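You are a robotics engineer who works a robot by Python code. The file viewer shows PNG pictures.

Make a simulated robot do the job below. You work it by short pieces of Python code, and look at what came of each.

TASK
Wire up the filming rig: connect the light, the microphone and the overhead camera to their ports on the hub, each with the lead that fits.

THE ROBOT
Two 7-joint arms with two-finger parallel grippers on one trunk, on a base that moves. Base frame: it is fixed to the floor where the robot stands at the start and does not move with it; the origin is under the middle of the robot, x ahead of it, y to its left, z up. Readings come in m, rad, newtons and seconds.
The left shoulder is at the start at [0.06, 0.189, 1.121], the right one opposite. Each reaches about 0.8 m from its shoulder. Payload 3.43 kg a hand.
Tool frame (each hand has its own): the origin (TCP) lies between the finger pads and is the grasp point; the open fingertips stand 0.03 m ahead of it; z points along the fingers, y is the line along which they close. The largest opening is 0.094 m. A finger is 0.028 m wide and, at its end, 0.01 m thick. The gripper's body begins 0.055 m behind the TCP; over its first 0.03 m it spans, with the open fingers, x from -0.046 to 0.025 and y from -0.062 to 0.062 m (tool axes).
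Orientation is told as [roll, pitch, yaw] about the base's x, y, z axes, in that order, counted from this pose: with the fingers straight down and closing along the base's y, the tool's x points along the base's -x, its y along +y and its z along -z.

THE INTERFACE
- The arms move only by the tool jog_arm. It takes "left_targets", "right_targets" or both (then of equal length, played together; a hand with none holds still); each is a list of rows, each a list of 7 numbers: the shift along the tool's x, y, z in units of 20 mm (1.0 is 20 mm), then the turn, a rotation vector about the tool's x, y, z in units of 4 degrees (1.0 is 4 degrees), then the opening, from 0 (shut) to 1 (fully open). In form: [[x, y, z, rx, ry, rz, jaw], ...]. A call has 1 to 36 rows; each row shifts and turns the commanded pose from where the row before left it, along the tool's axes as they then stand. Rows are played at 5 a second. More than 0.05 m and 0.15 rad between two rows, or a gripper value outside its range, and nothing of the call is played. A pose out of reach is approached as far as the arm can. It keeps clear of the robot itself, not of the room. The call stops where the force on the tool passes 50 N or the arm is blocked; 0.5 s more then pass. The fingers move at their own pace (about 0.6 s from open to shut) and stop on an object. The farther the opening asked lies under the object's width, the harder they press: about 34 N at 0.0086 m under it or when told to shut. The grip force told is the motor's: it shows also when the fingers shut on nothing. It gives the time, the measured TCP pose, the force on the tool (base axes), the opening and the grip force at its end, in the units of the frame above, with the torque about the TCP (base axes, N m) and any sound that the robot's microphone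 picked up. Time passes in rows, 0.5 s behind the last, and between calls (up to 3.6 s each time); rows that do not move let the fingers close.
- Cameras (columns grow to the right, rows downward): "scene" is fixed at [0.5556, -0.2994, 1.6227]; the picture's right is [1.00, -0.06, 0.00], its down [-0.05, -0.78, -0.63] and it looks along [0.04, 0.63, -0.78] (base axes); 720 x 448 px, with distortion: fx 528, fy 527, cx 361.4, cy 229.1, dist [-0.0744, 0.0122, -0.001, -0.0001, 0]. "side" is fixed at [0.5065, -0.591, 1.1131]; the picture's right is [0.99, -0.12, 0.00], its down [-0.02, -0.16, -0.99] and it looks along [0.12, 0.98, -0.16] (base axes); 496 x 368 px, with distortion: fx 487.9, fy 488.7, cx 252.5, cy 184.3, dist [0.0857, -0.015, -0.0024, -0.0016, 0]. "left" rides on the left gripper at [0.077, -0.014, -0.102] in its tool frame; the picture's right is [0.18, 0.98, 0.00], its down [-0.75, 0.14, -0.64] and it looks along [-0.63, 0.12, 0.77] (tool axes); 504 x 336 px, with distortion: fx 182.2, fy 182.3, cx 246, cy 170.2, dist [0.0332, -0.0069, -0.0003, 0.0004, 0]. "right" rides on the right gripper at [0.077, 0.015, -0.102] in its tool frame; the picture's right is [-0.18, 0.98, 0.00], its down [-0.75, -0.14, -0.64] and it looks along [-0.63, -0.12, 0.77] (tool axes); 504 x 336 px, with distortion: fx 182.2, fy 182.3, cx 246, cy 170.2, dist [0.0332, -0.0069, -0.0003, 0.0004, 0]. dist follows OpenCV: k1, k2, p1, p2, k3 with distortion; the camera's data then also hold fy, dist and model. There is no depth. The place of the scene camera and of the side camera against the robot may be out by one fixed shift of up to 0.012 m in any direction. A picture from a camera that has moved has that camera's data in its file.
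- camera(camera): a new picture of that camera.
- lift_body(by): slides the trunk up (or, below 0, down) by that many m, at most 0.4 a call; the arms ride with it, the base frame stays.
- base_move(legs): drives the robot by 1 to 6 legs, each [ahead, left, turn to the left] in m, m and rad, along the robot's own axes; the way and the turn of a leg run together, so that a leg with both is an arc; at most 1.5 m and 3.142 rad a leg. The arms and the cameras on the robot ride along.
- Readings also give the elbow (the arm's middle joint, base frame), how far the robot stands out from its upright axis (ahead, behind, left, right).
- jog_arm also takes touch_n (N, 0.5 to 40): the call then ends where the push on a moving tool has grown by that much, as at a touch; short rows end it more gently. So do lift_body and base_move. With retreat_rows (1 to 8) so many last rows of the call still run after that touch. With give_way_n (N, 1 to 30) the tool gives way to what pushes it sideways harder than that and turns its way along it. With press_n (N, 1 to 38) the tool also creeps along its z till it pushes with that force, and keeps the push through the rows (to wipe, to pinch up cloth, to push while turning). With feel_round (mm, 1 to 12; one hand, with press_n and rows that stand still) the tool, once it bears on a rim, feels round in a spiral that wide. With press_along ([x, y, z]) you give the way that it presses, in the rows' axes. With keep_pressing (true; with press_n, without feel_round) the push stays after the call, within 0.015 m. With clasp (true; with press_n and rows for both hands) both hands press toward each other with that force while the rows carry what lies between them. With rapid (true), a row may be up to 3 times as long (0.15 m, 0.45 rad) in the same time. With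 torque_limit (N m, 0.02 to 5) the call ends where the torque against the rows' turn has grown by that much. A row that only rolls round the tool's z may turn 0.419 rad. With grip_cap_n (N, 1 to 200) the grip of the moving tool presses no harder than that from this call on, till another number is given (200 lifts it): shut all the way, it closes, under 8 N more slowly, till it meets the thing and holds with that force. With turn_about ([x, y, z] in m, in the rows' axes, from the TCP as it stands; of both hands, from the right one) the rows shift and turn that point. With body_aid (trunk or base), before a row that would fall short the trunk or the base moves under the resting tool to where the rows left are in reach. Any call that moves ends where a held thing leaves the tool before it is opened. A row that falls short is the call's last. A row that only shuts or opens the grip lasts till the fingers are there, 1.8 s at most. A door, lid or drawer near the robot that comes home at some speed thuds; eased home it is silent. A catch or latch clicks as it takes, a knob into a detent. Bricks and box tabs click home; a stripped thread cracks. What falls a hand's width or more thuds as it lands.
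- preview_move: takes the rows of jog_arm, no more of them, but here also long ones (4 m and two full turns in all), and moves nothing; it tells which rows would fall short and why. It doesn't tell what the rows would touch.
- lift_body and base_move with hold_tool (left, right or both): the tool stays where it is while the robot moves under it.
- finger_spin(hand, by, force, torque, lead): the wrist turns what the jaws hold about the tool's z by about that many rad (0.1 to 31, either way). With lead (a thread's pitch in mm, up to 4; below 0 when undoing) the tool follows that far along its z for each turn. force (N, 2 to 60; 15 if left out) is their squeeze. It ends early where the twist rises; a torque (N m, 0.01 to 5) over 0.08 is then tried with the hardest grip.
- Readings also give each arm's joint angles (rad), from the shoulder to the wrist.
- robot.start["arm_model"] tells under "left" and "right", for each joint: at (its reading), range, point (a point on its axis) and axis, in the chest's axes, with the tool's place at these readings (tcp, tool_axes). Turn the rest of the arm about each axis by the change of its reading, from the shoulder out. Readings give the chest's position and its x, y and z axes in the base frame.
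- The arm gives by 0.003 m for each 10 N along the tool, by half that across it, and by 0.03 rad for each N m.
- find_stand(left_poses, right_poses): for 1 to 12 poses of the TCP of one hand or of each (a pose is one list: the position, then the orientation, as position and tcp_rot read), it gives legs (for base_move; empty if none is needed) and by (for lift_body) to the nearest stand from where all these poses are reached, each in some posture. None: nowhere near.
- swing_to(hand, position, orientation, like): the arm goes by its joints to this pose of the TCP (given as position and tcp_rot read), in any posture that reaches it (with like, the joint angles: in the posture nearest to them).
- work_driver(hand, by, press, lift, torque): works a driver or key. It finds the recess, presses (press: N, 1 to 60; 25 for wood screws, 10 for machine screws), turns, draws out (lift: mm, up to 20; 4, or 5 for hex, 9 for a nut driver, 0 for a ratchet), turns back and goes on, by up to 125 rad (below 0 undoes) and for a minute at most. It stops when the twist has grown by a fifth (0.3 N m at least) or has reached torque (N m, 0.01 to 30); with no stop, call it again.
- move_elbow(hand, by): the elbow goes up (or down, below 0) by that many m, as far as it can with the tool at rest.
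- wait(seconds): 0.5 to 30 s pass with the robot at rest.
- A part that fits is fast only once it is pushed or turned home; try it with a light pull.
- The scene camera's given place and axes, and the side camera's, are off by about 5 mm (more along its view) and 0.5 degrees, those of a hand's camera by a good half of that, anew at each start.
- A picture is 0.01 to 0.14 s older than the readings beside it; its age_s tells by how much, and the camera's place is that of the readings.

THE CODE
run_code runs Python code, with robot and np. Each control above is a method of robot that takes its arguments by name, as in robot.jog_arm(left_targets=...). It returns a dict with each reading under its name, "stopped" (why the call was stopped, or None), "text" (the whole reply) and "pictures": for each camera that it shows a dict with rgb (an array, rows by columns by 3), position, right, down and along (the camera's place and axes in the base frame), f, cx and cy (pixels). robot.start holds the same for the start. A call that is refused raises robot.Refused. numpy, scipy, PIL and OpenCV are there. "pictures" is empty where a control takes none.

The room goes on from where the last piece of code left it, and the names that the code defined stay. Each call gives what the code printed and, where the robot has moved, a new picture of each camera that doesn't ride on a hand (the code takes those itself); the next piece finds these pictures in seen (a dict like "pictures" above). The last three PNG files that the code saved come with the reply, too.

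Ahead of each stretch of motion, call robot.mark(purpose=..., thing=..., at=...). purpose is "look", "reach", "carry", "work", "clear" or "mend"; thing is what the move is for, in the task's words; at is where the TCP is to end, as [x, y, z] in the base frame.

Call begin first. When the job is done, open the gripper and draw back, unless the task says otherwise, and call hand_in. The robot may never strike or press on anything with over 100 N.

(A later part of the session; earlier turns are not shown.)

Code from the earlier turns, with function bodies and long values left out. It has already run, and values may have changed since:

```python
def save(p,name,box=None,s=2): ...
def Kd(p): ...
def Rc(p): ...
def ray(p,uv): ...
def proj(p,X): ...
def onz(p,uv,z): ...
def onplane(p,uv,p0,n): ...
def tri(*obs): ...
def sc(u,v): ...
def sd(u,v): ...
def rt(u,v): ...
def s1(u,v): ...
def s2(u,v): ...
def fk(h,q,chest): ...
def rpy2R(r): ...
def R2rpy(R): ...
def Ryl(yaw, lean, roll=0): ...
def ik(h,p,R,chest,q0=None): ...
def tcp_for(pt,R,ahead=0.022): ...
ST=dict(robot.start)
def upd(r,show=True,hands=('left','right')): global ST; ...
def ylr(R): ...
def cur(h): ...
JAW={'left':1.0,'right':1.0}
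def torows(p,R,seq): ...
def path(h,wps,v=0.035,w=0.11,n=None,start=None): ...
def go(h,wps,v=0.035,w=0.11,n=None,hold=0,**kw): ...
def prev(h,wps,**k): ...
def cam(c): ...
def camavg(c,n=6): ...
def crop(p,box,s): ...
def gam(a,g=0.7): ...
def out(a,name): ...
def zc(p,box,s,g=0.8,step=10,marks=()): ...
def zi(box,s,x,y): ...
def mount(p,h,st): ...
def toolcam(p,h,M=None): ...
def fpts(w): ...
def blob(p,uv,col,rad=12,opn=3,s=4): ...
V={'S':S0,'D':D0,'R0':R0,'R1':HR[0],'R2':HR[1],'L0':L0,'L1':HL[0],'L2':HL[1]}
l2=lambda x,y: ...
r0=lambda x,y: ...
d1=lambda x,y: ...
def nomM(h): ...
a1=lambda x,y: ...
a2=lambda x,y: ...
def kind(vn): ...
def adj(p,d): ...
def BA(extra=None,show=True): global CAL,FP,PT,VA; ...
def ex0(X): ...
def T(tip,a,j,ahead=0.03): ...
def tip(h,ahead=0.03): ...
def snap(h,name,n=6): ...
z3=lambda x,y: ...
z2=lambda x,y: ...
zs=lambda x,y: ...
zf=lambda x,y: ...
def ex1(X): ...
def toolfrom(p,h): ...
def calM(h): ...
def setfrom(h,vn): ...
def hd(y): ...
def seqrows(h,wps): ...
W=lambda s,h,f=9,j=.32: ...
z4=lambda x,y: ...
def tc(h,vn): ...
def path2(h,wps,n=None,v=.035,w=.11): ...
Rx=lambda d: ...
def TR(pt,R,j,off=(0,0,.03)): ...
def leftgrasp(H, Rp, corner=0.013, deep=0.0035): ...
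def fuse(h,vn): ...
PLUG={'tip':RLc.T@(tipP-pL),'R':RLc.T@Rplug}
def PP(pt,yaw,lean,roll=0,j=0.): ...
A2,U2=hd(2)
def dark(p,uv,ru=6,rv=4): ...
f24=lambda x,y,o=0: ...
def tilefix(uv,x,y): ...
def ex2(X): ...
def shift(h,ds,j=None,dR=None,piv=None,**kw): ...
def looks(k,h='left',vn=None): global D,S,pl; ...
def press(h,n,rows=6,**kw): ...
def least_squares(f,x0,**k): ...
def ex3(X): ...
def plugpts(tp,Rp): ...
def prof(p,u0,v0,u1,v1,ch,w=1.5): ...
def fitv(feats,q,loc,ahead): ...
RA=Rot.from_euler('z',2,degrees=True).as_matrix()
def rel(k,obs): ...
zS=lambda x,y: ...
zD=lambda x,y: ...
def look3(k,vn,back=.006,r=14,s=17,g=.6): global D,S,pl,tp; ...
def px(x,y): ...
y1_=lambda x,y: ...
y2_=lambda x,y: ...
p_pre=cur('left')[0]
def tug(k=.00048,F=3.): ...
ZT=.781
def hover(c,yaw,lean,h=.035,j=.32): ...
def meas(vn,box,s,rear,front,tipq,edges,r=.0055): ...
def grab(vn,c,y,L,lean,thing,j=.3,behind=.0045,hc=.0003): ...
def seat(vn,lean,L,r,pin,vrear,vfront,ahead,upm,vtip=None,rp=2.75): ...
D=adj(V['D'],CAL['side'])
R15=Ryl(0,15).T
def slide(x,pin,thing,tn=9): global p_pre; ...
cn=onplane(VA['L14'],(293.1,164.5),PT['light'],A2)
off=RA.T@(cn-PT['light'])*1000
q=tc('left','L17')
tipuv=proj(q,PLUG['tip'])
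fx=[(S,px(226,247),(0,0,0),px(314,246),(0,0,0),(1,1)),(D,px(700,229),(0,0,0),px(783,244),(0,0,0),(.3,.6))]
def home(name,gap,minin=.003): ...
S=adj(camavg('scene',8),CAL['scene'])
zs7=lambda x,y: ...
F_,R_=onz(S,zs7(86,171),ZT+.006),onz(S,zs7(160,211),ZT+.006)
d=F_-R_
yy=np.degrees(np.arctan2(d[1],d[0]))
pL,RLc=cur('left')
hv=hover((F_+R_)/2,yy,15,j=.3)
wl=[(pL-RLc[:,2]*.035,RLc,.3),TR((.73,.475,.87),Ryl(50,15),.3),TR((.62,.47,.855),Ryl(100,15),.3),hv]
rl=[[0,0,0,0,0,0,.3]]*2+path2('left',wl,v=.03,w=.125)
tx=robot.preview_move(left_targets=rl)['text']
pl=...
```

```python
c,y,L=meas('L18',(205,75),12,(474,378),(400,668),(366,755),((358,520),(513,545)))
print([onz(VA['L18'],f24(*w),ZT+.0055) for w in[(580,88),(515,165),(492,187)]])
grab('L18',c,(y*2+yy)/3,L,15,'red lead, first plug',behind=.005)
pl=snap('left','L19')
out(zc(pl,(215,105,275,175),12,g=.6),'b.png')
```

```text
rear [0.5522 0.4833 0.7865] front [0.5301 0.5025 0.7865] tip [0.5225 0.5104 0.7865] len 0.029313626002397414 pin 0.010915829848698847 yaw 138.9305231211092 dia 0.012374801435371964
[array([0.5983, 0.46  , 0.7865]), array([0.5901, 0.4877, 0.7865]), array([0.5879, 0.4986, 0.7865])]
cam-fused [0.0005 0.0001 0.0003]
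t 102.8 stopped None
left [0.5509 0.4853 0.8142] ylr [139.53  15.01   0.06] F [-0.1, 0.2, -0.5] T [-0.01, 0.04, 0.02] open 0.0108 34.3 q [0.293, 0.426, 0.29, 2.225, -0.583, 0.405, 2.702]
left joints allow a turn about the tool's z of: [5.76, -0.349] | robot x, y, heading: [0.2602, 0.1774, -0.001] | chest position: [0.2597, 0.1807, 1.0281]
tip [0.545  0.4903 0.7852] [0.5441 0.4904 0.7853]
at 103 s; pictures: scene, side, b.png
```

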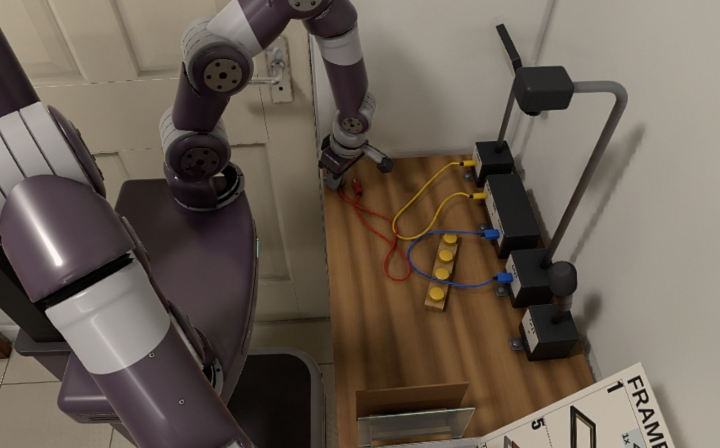

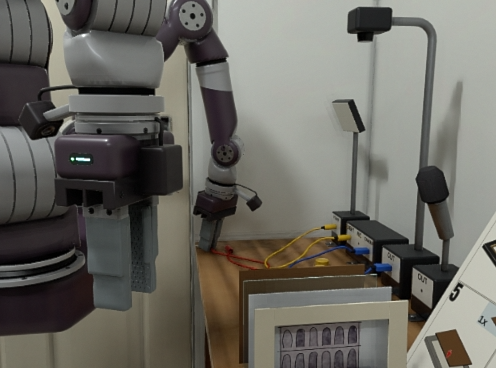

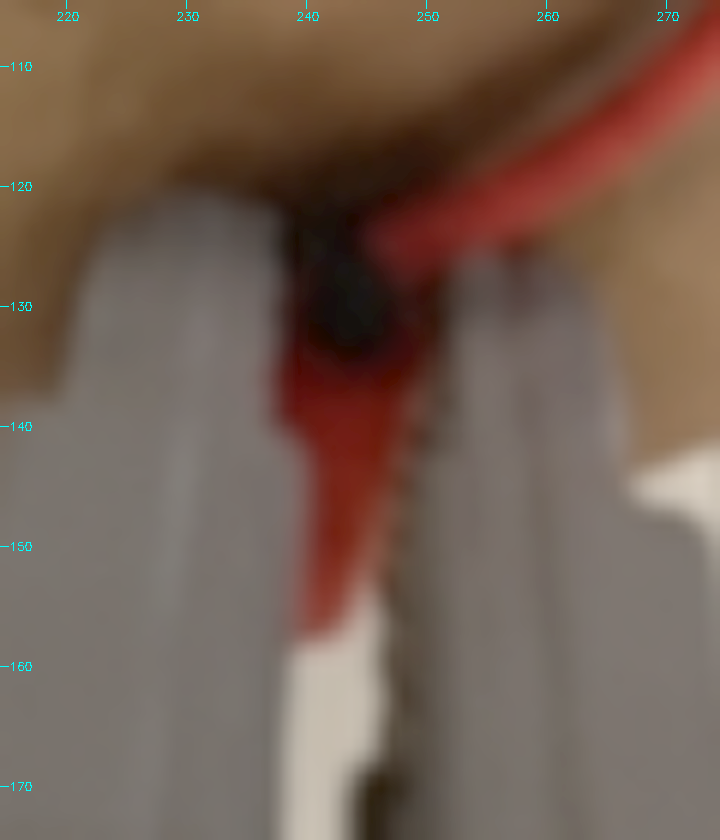

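```python
PLUG['tip'],x=seat('L19',15,27.5,5.5,13,136.0,158.2,18.3,1.5)
ST['left_position'],Rf=fuse('left','L19');ST['left_tcp_rot']=R2rpy(Rf)
ln=16
wl=[PP((.545,.505,.825),130,15),PP((.64,.47,.875),88,15),PP((.75,.395,.885),38,15),PP((.822,.357,.85),6,ln),PP(PT['hubM']-A2*.013,2,ln)]
rl=path2('left',wl,v=.028,w=.12)
tx=robot.preview_move(left_targets=rl)['text'];print(len(rl),tx)
if 'every row' in tx:
    robot.mark(purpose='carry',thing='red lead, first plug to the MIC port of the hub',at=list(wl[-1][0]))
    upd(robot.jog_arm(left_targets=rl),hands=('left',))
    look3('hubM','L20',back=.012,r=17,s=14)
    out(zc(pl,(100,90,400,210),4,step=20,marks=proj(pl,[PT[k] for k in('light','hubL','hubM','hubC')])),'a.png')
    pL,RLc=fuse('left','L20');print(pL+RLc@PLUG['tip'],PT['hubM'])
```

```text
ahead,up,pitch [18.25  1.44 -0.84] [-0.01  0.06 -0.04 -0.05]
24 every row is in reach
t 108.1 stopped None
left [0.8024 0.3518 0.8529] ylr [ 2.13 16.04 -0.17] F [0.5, 0.5, 0.7] T [0.0, 0.0, -0.02] open 0.0108 33.9 q [-0.042, 0.7, 0.031, 1.761, -0.049, 0.37, 0.122]
left joints allow a turn about the tool's z of: [3.142, -2.793] | robot x, y, heading: [0.2602, 0.1774, -0.001] | chest position: [0.2602, 0.1804, 1.0281]
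[0.8415 0.3539 0.8259] [0.8551 0.3557 0.8247]
at 108 s; pictures: scene, side, b.png, a.png
```

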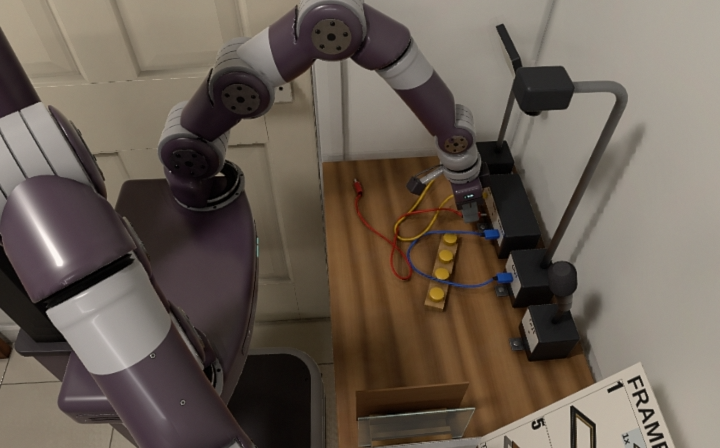

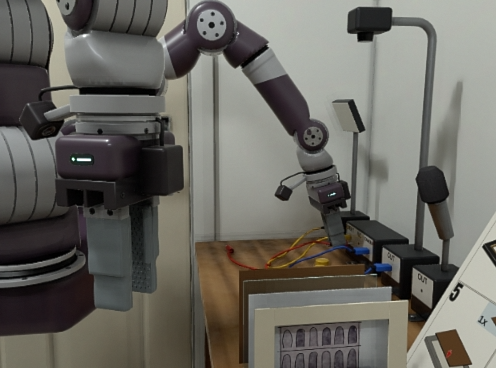

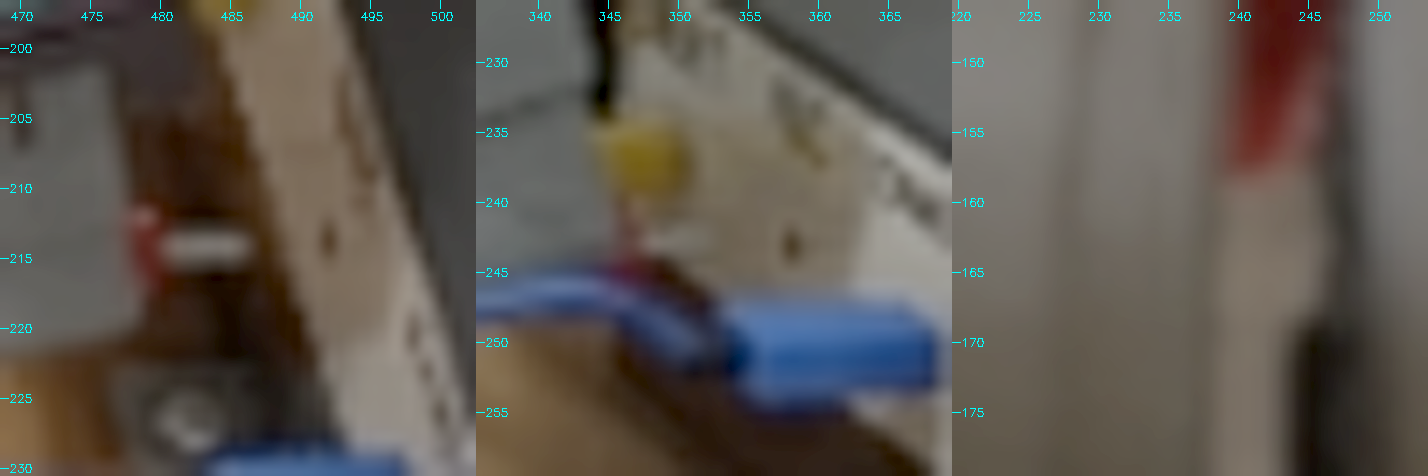

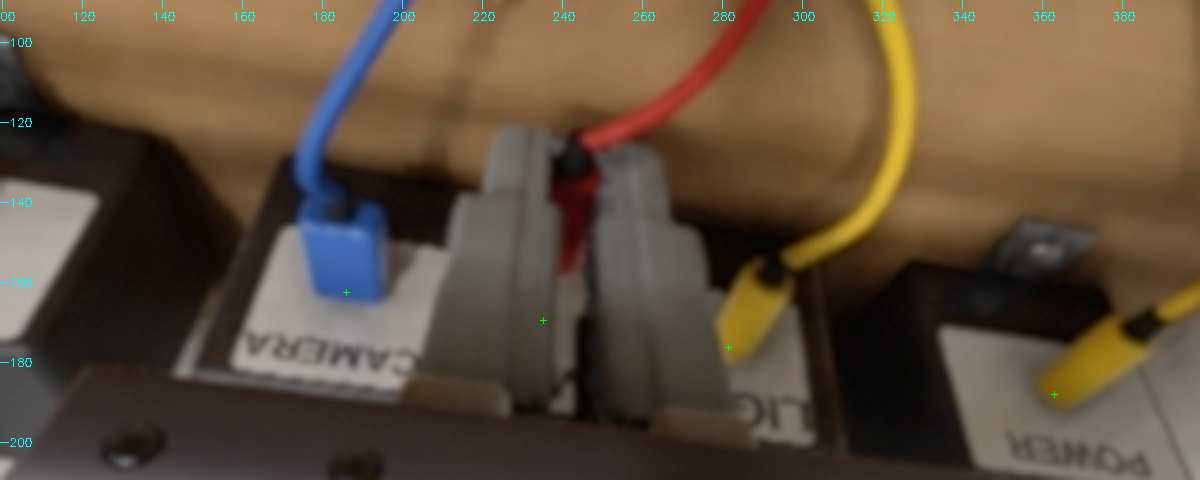

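```python
out(np.hstack([zc(V['L20'],(324,160,354,190),16,g=.7,step=5,marks=[proj(pl,cn)]),zc(V['L20'],(170,140,200,170),16,g=.7,step=5,marks=proj(pl,[PT['hubC']+RA@[0,a_,.0045] for a_ in(-.008,.008)])),zc(V['L20'],(285,152,315,182),16,g=.7,step=5,marks=[proj(pl,onplane(VA['L5'],(334.4,181.4),PT['hubL'],A2))])]),'a.png')
S=adj(camavg('scene',16),CAL['scene']);D=adj(camavg('side',16),CAL['side'])
print(dark(S,px(328,241),2,3),px(328,241),dark(D,px(793,244),2,3),px(793,244))
g_=S['rgb'].astype(float)[...,2];print(g_[210:219,478:490].astype(int));g_=D['rgb'].astype(float)[...,2];print(g_[239:248,346:361].astype(int))
```

```text
[491.9894 213.7782] (np.float64(491.9642857142857), np.float64(213.75)) [358.0931 243.0841] (np.float64(358.17857142857144), np.float64(242.96428571428572))
[[14  4  4  2  1  1  2  4  7 11 33 46]
 [17  7  1  2  1  0  1  4  5  7 23 46]
 [33 34  6  2  1  0  0  1  2  5 21 45]
 [22 14  9 18 20 23 22 20 12  4 13 35]
 [19  9 24 51 58 64 63 60 35  7  7 28]
 [22  9 15 32 36 34 31 32 17  4  5 26]
 [28 13  4  5  6  4  0  3  0  1  1 12]
 [37 18  2  0  1  0  0  0  0  2  0  5]
 [41 14  2  3  4  2  0  0  1  5  1  3]]
[[18 12 11 11 14 28 42 44 45 43 44 45 46 46 50]
 [20 29 23 21 26 36 43 45 45 43 45 47 46 46 49]
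 [26 32 31 28 30 38 41 40 41 43 44 47 47 48 48]
 [27 26 43 43 53 52 48 40 39 42 43 48 31 47 49]
 [30 31 55 58 56 52 47 40 39 40 42 43 13 35 45]
 [23 15 16 17 33 40 38 38 40 42 44 47 27 43 52]
 [20 12  5  1 11 34 44 43 42 44 45 51 52 56 56]
 [48 31 16  9  4  8 28 48 53 55 55 60 65 67 69]
 [72 54 38 26 15  8 15 48 77 83 85 86 90 90 91]]
at 108 s; pictures: a.png
```

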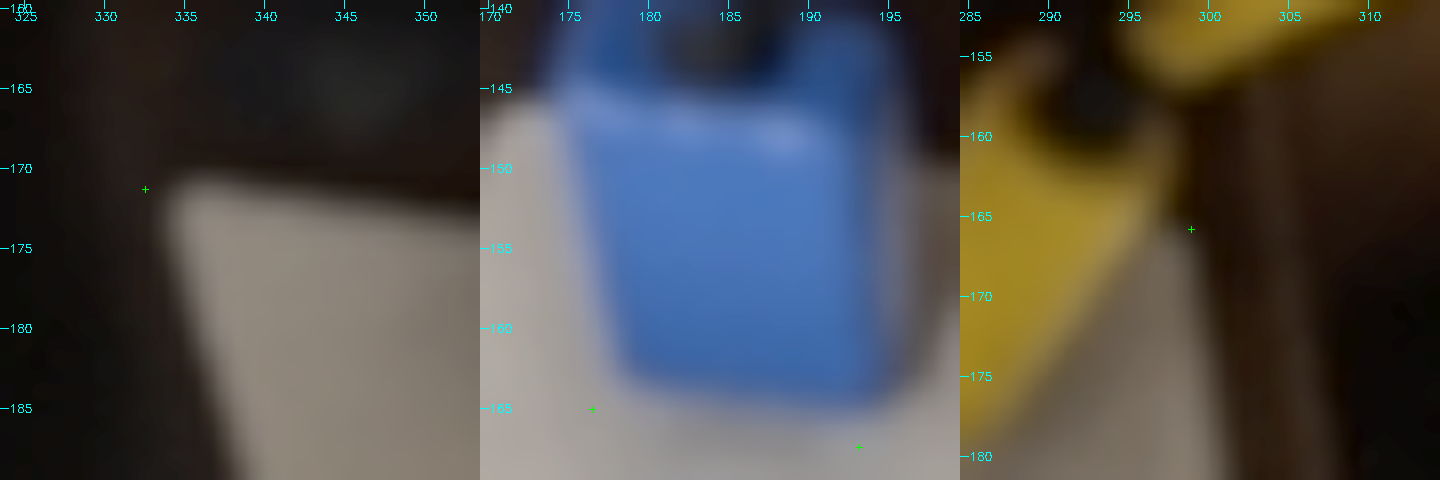

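```python
q=tc('left','L20');tipuv=proj(q,PLUG['tip']);print(tipuv)
fx=[(S,(486.25,214.1),(0,0,0),(491.99,213.78),(0,0,0),(1,1.5)),(D,(352.6,242.75),(0,0,0),(358.09,243.08),(0,0,0),(.4,1.3))]
rel('hubM',fx)
x=rel('hubM',fx+[(pl,tipuv,(0,0,0),proj(pl,PT['hubM'])+[.7,-.6],(0,0,0),(.6,.5))])
```

```text
[236.729  162.3019]
port-tip [12.2   1.13 -1.53] res [-0.01 -0.    0.03 -0.  ] sd [0.65 0.85 0.69]
port-tip [12.41  0.96 -1.26] res [-0.16  0.05 -0.03  0.14  0.01  0.31] sd [0.58 0.43 0.45]
at 108 s; pictures: none, as the robot has not moved
```

```python
r=slide([12.3,1.0,-1.3],.0135,'red lead, push the plug into the MIC port of the hub',tn=8)
ok=home('red lead, light pull on the hub plug',.0123,minin=.005)
look3('hubM','Lx')
S=adj(camavg('scene',8),CAL['scene']);out(zc(S,(330,160,480,310),7),'a.png')
```

```text
t 111.5 stopped stopped in row 15 (left hand): the force on the tool changed by as much as was asked; the commanded pose now lies on the row's line, as far along as the tool got
left [0.8245 0.3546 0.8516] ylr [ 2.02 15.7  -0.17] F [-3.1, -0.9, 0.7] T [-0.07, 0.01, -0.06] open 0.0108 33.7 q [-0.033, 0.766, 0.009, 1.66, -0.031, 0.431, 0.094]
left joints allow a turn about the tool's z of: [3.142, -2.793] | robot x, y, heading: [0.2603, 0.1774, -0.001] | chest position: [0.2605, 0.1805, 1.0294] | stopped in row 15 (left hand): the force on the tool changed by as much as was asked; the commanded pose now lies on the row's line, as far along as the tool got
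went [22.1843  2.027  -1.3   ] gap 12.3
t 113.0 stopped None
left [0.8284 0.3558 0.8523] ylr [ 1.93 15.53 -0.28] F [-11.1, -1.4, 0.6] T [-0.02, 0.24, -0.07] open 0.0108 34.6 q [-0.033, 0.787, 0.0, 1.625, -0.026, 0.457, 0.087]
left joints allow a turn about the tool's z of: [3.142, -2.793] | robot x, y, heading: [0.2602, 0.1774, -0.001] | chest position: [0.2588, 0.1799, 1.0276] | heard: snap
moved [0.0039 0.0012 0.0007]
total [26.1238  3.0902 -0.6   ]
t 114.5 stopped None
left [0.8281 0.3559 0.8519] ylr [ 1.74 16.16 -0.33] F [5.3, 0.9, -2.1] T [-0.02, -0.09, 0.01] open 0.0108 34.3 q [-0.033, 0.77, 0.009, 1.649, -0.03, 0.429, 0.091]
left joints allow a turn about the tool's z of: [3.142, -2.793] | robot x, y, heading: [0.2604, 0.1774, -0.001] | chest position: [0.261, 0.1799, 1.0287]
tug moved [-0.0003  0.0001 -0.0004] back 0.007778153611412505
at 115 s; pictures: scene, side, b.png, a.png
```

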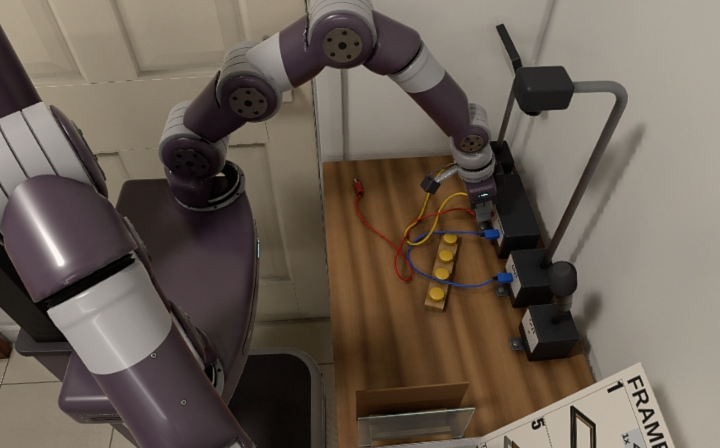

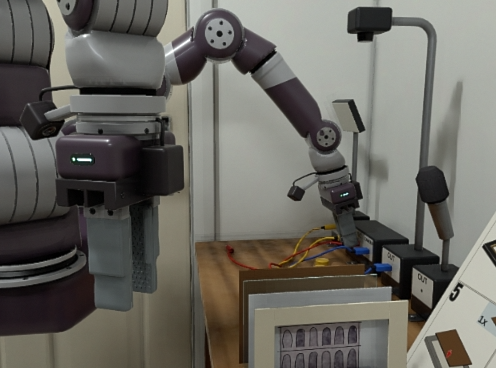

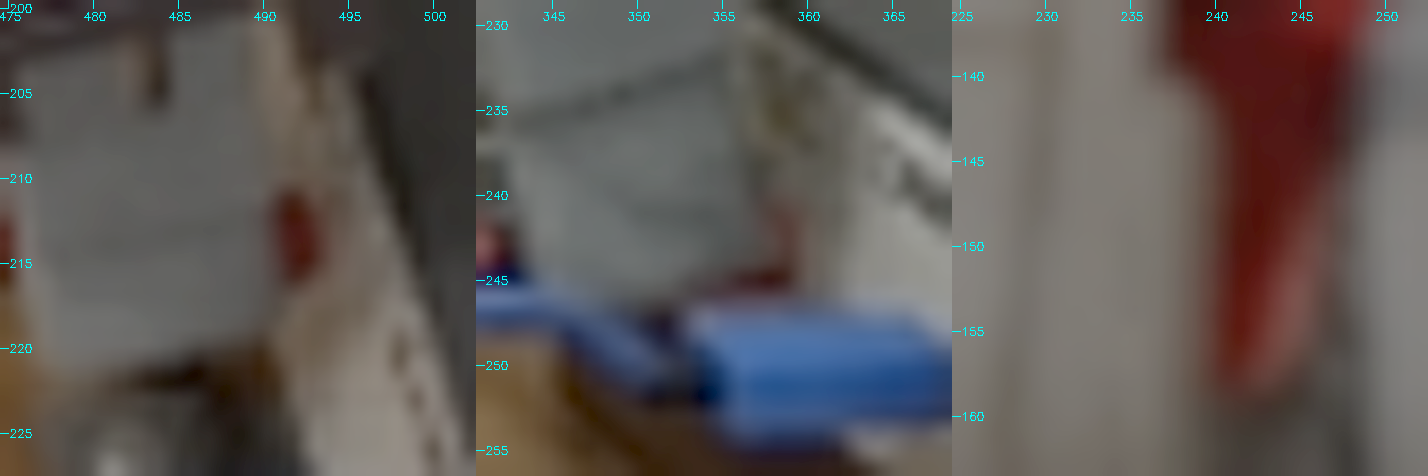

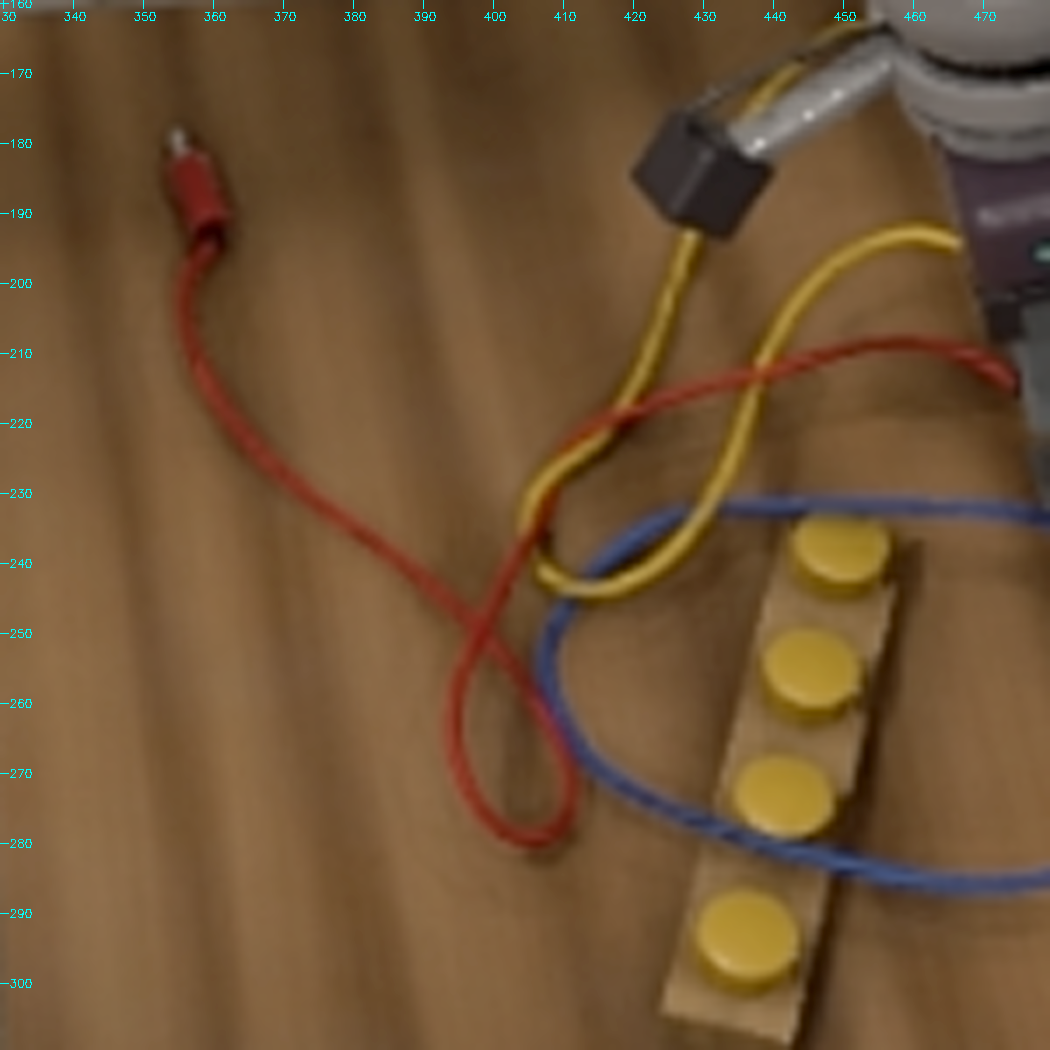

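```python
zs7=lambda x,y: zi((330,160),7,x,y)
F_,R_=onz(S,zs7(186,160),ZT+.006),onz(S,zs7(208,228),ZT+.006);d=F_-R_;yy=np.degrees(np.arctan2(d[1],d[0]));print((F_+R_)/2,yy,np.linalg.norm(d))
yy=105.5
pL,RLc=cur('left');JAW['left']=.28
hv=hover((F_+R_)/2,yy,24,j=.3)
wl=[(pL-RLc[:,2]*.04,RLc,.28),TR((.72,.40,.885),Ryl(48,19),.3),TR((.63,.45,.86),Ryl(90,23),.3),hv]
rl=[[0,0,0,0,0,0,.28]]*2+path2('left',wl,v=.03,w=.125)
tx=robot.preview_move(left_targets=rl)['text'];print(len(rl),tx)
if 'every row' in tx:
    robot.mark(purpose='reach',thing='red lead, second plug',at=list(hv[0]))
    upd(robot.jog_arm(left_targets=rl),hands=('left',));JAW['left']=.3
    pl=snap('left','L21')
    out(zc(pl,(205,75,285,145),12,g=.7),'b.png')
```

```text
[0.5956 0.4731 0.787 ] 100.70140126057885 0.029053375169462575
22 every row is in reach
t 120.4 stopped None
left [0.5989 0.4535 0.8439] ylr [105.91  23.89   0.05] F [-0.2, -0.6, 0.3] T [-0.02, -0.03, 0.01] open 0.0279 0.1 q [0.014, 0.318, 0.408, 2.086, -0.78, 0.588, 2.546]
left joints allow a turn about the tool's z of: [5.585, -0.524] | robot x, y, heading: [0.2602, 0.1774, -0.001] | chest position: [0.2605, 0.179, 1.0291]
at 120 s; pictures: scene, side, b.png
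```

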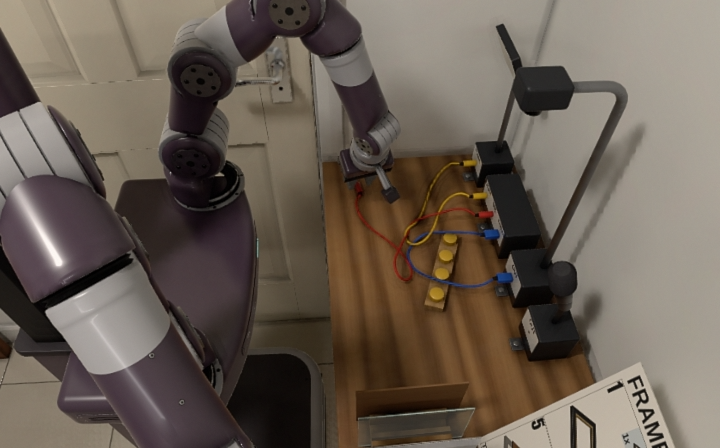

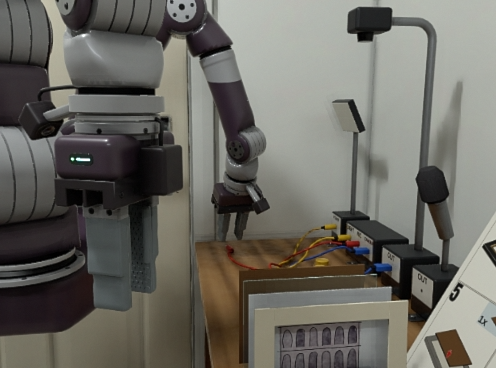

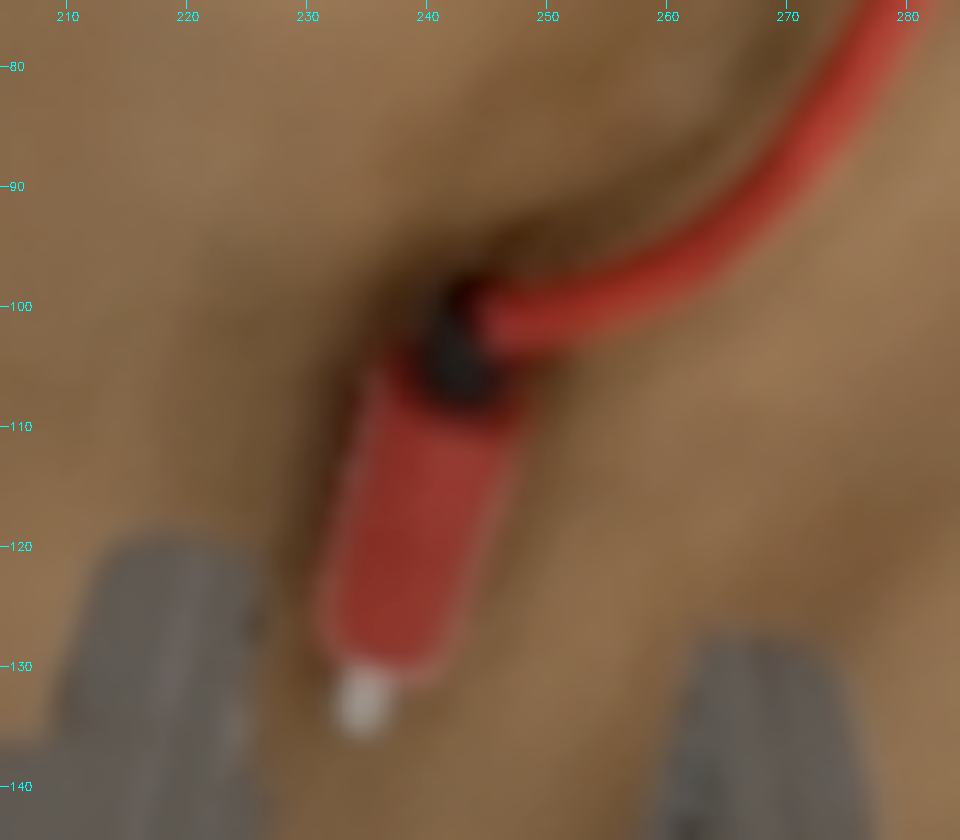

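```python
c,y,L=meas('L21',(205,75),12,(449,383),(383,640),(360,718),((341,505),(490,535)))
grab('L21',c,(y*2+105)/3,L,24,'red lead, second plug',behind=.0032,hc=-.0002)
pl=snap('left','L22')
out(zc(pl,(215,105,275,175),12,g=.6),'b.png')
```

```text
rear [0.6007 0.4609 0.7865] front [0.5937 0.4898 0.7865] tip [0.5913 0.5008 0.7865] len 0.0297285165176553 pin 0.011171093429406597 yaw 103.58141024924895 dia 0.01198864587757153
cam-fused [ 0.0001  0.0002 -0.0002]
t 122.6 stopped None
left [0.6005 0.463  0.8149] ylr [103.94  23.95   0.26] F [0.0, 0.7, 1.1] T [0.0, -0.03, -0.05] open 0.0104 34.1 q [0.04, 0.41, 0.414, 2.084, -0.935, 0.517, 2.658]
left joints allow a turn about the tool's z of: [5.76, -0.524] | robot x, y, heading: [0.2602, 0.1774, -0.001] | chest position: [0.2605, 0.179, 1.0296]
tip [0.5974 0.4748 0.7875] [0.5975 0.4743 0.7863]
at 123 s; pictures: scene, side, b.png
```

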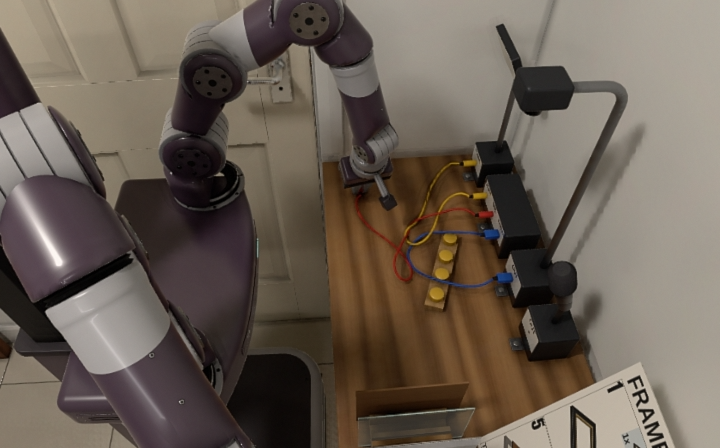

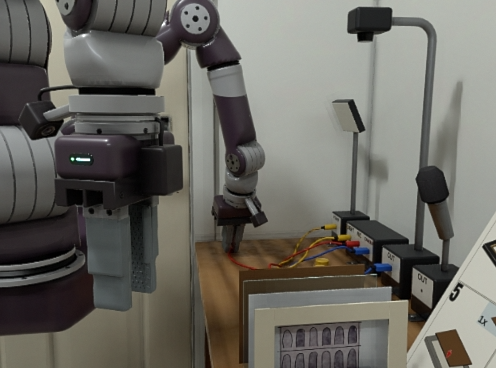

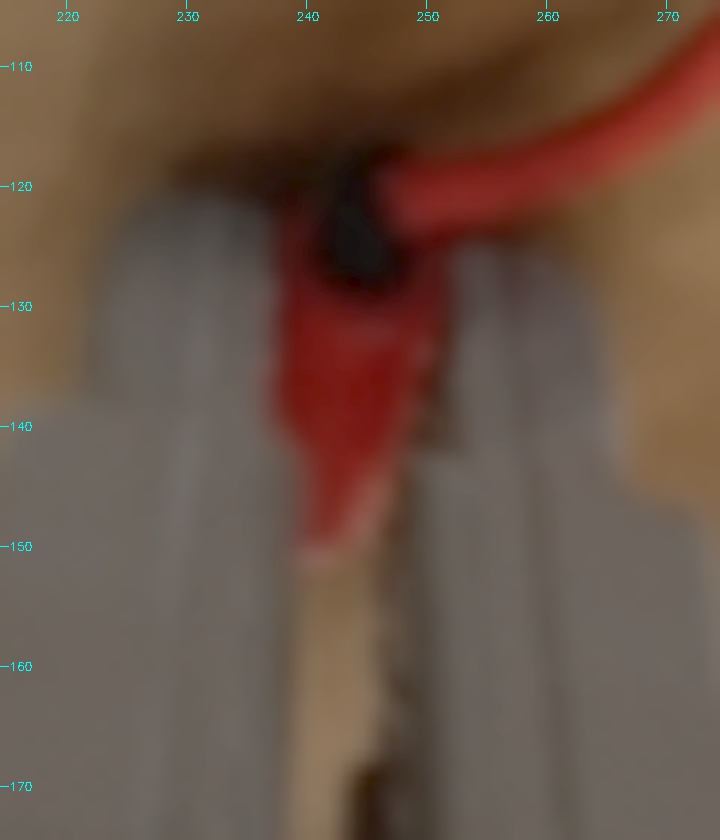

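```python
PLUG['tip'],x=seat('L22',24,27.5,5.5,13.5,131.5,151.5,16,-.5)
ST['left_position'],Rf=fuse('left','L22');ST['left_tcp_rot']=R2rpy(Rf)
ln=24+(x[2] if abs(x[2])>1.5 else 0)
wl=[PP((.595,.49,.835),100,24),PP((.63,.37,.90),62,24),PP((.70,.20,.905),22,24),PP((.80,.105,.86),3,ln),PP(PT['mic']-A2*.014,2,ln)]
rl=path2('left',wl,v=.028,w=.12)
tx=robot.preview_move(left_targets=rl)['text'];print(len(rl),tx)
if 'every row' in tx:
    robot.mark(purpose='carry',thing='red lead, second plug to the microphone',at=list(wl[-1][0]))
    upd(robot.jog_arm(left_targets=rl),hands=('left',))
    look3('mic','L23',back=.012,r=17,s=14)
    out(zc(pl,(100,60,400,210),4,step=20,marks=proj(pl,[PT[k] for k in('mic','cam','hubC')])),'a.png')
    pL,RLc=fuse('left','L23');print(pL+RLc@PLUG['tip'],PT['mic'])
```

```text
ahead,up,pitch [15.57 -1.23 -4.38] [-0.07  0.61 -0.36 -0.61]
24 every row is in reach
t 127.7 stopped None
left [0.8122 0.0944 0.8536] ylr [ 2.25 19.42  0.05] F [-0.3, 0.5, 0.2] T [-0.03, 0.01, -0.03] open 0.01 33.8 q [-0.581, 0.923, 0.009, 1.33, -0.339, 0.627, 0.869]
left joints allow a turn about the tool's z of: [3.84, -2.094] | robot x, y, heading: [0.2602, 0.1774, -0.001] | chest position: [0.26, 0.1785, 1.0291]
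[0.8505 0.0956 0.8222] [0.8646 0.0963 0.8246]
at 128 s; pictures: scene, side, b.png, a.png
```

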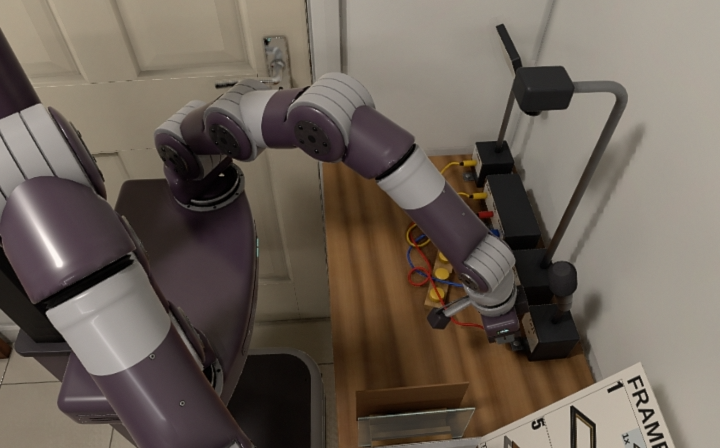

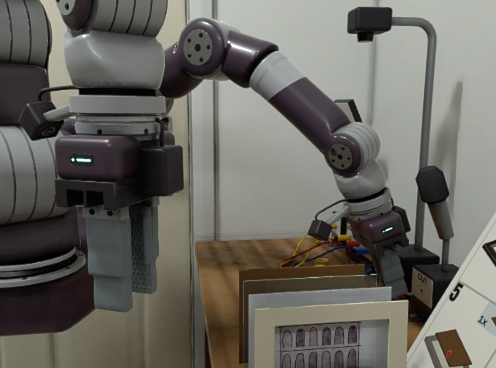

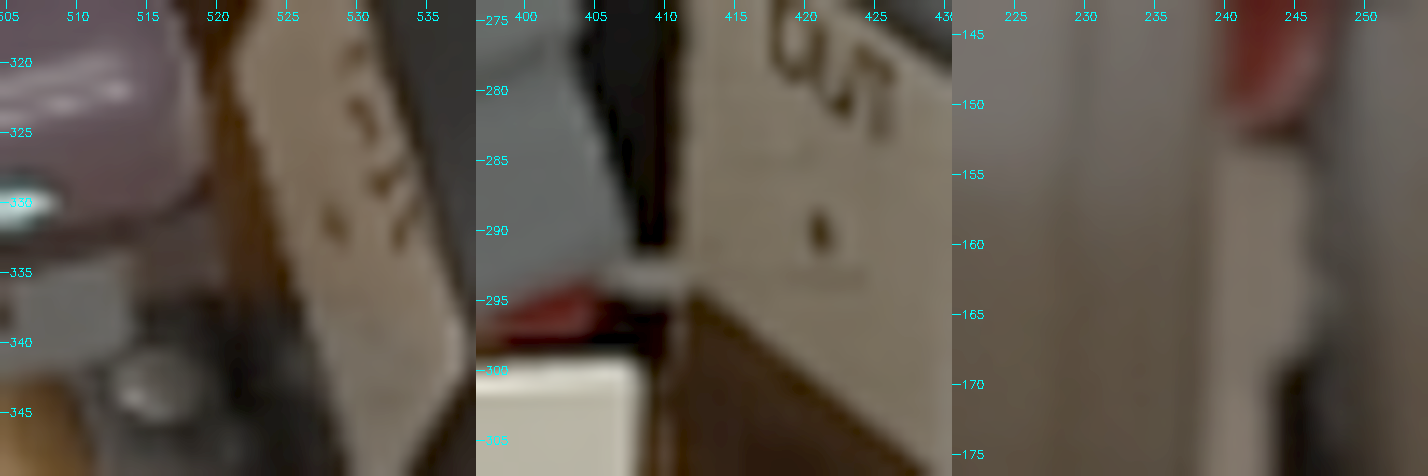

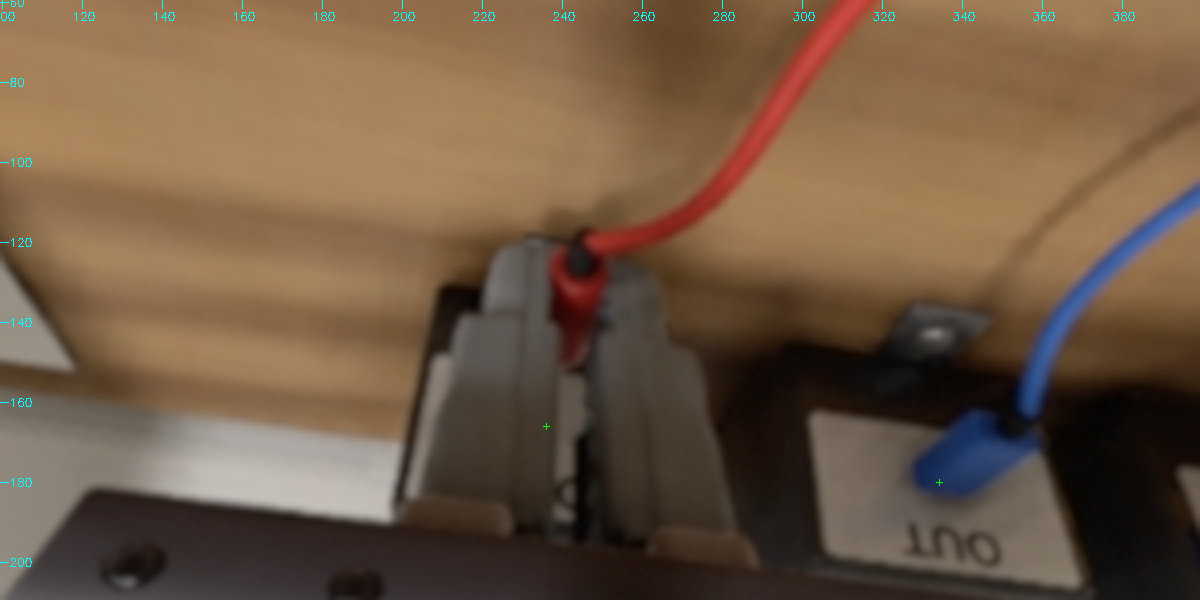

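```python
S=adj(camavg('scene',16),CAL['scene']);D=adj(camavg('side',20),CAL['side'])
g_=D['rgb'].astype(float)
print(g_[289:299,403:418,2].astype(int));print((g_[291:301,394:408,0]-g_[291:301,394:408,1]).astype(int))
for vn,u0,v0,u1,v1 in(('L21',243.5,96,235.5,138),('L22',245.5,114,241.3,156),('L23',245.5,114,241.3,156),('L18',245.3,96,237,138),('L19',244.5,118,240.5,162)):
    vs,c_=prof(V[vn],u0,v0,u1,v1,0,w=.7);print(vn,' '.join('%d:%d/%d'%(v,a_[0],a_[1]) for v,a_ in zip(vs[::2],c_[::2])))
out(np.hstack([zc(V['L21'],(228,92,256,142),16,g=.6,step=5),zc(V['L22'],(230,110,258,160),16,g=.6,step=5),zc(V['L23'],(230,110,258,160),16,g=.6,step=5)]),'a.png')
out(zc(D,(340,150,460,310),7,g=.6),'b.png')
out(np.hstack([zc(V['L23'],(292,152,322,182),16,g=.7,step=5),zc(V['L5'],(90,140,120,170),16,g=.7,step=5),zc(V['L23'],(195,138,225,168),16,g=.7,step=5)]),'c.png')
```

```text
[[56 56 56 52 29  2  0  0 14 47 48 48 48 49 50]
 [56 56 53 50 37  3  0  0 16 46 46 46 48 48 49]
 [53 50 48 47 37  6  0  0 22 44 43 43 47 48 49]
 [48 46 43 44 45 28 28 27 39 45 44 46 48 48 50]
 [40 35 33 44 54 62 61 60 55 48 43 44 44 46 47]
 [20 13 17 29 35 48 52 51 49 29 32 43 46 44 45]
 [ 5  7  3  1  3 12 16 15 25  5  9 26 43 46 46]
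 [ 9 14  3  0  0  0  0  0 10  1  0  4 20 42 47]
 [13 10  0  0  1  0  0  0 19  3  2  1  1 16 44]
 [ 0  0  0  0  0  0  0  0 14  2  4  4  4  3 15]]
[[-3 -2 -2 -2 -2 -2 -2 -2 -3 -2 -1 -1 -1  0]
 [-2 -2 -2 -2 -3 -2 -2 -1  0  0  2  2  1  1]
 [-3 -3 -2 -2 -2 -1  1  3  6  8  9  8  5  3]
 [-2 -2 -1 -1  1  4  9 13 17 21 21 15  8  4]
 [-1 -1  1  4  8 14 21 27 31 33 30 20 10  4]
 [ 1  4  7 12 19 25 31 36 38 37 31 19  8  3]
 [ 5  8 12 18 23 26 29 31 31 30 23 13  6  2]
 [ 8 10 13 16 17 17 13 12 12 11  6  1  0  0]
 [ 8  9 10 10 10  9  8  6  6  5  4  2  1  1]
 [ 6  6  6  6  6  5  4  3  2  2  2  2  2  2]]
L21 96:43/22 97:32/13 98:22/5 99:18/2 100:17/3 101:17/5 102:16/8 103:15/10 104:14/10 105:13/9 106:13/8 107:18/6 108:33/7 109:57/11 110:81/17 111:101/24 112:111/28 113:113/28 114:114/27 115:113/27 116:114/28 117:113/28 118:111/27 119:110/26 120:107/25 121:107/25 122:107/26 123:109/26 124:109/27 125:110/28 126:111/28 127:111/28 128:109/29 129:108/34 130:114/53 131:120/77 132:117/89 133:111/91 134:107/89 135:100/80 136:91/68 137:86/60 138:86/59
L22 114:26/10 115:22/8 116:17/6 117:12/3 118:9/2 119:10/2 120:11/2 121:10/2 122:8/2 123:6/3 124:6/3 125:5/3 126:5/3 127:6/2 128:11/0 129:23/2 130:40/3 131:55/6 132:66/9 133:73/9 134:75/7 135:75/6 136:74/5 137:73/5 138:73/5 139:75/6 140:75/7 141:76/7 142:76/8 143:77/9 144:77/10 145:77/12 146:78/14 147:78/17 148:79/20 149:81/26 150:85/38 151:88/50 152:82/51 153:76/50 154:76/52 155:77/54 156:80/56
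L23 114:89/62 115:81/57 116:66/43 117:50/25 118:44/15 119:48/16 120:46/15 121:37/14 122:29/16 123:24/17 124:21/17 125:19/17 126:19/16 127:22/13 128:31/10 129:51/10 130:77/15 131:103/27 132:116/35 133:109/28 134:94/16 135:78/9 136:63/6 137:51/3 138:43/3 139:39/4 140:38/5 141:38/5 142:40/6 143:43/8 144:45/10 145:47/10 146:49/12 147:50/13 148:50/15 149:50/19 150:52/25 151:50/29 152:41/27 153:48/38 154:64/54 155:71/60 156:72/61
L18 96:37/18 97:29/10 98:22/4 99:19/4 100:17/6 101:16/10 102:16/12 103:16/13 104:15/12 105:16/11 106:19/10 107:30/9 108:52/10 109:81/17 110:107/26 111:121/31 112:124/31 113:125/30 114:125/31 115:126/32 116:126/32 117:127/33 118:126/32 119:126/32 120:122/31 121:121/30 122:119/30 123:119/31 124:119/31 125:119/31 126:118/32 127:117/30 128:117/30 129:117/31 130:116/32 131:112/35 132:118/54 133:138/94 134:156/129 135:160/142 136:157/144 137:155/144 138:156/145
L19 118:16/6 119:14/6 120:13/5 121:11/4 122:9/2 123:9/1 124:11/2 125:9/2 126:8/3 127:6/3 128:5/4 129:4/3 130:4/3 131:4/2 132:4/2 133:6/1 134:12/1 135:22/2 136:33/2 137:43/3 138:53/4 139:60/5 140:63/6 141:66/7 142:67/8 143:68/10 144:70/12 145:69/12 146:69/13 147:69/14 148:69/14 149:70/13 150:72/15 151:76/17 152:80/19 153:84/22 154:89/25 155:91/29 156:93/35 157:101/52 158:125/88 159:151/126 160:161/145 161:161/148 162:160/148
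at 128 s; pictures: a.png, b.png, c.png
```

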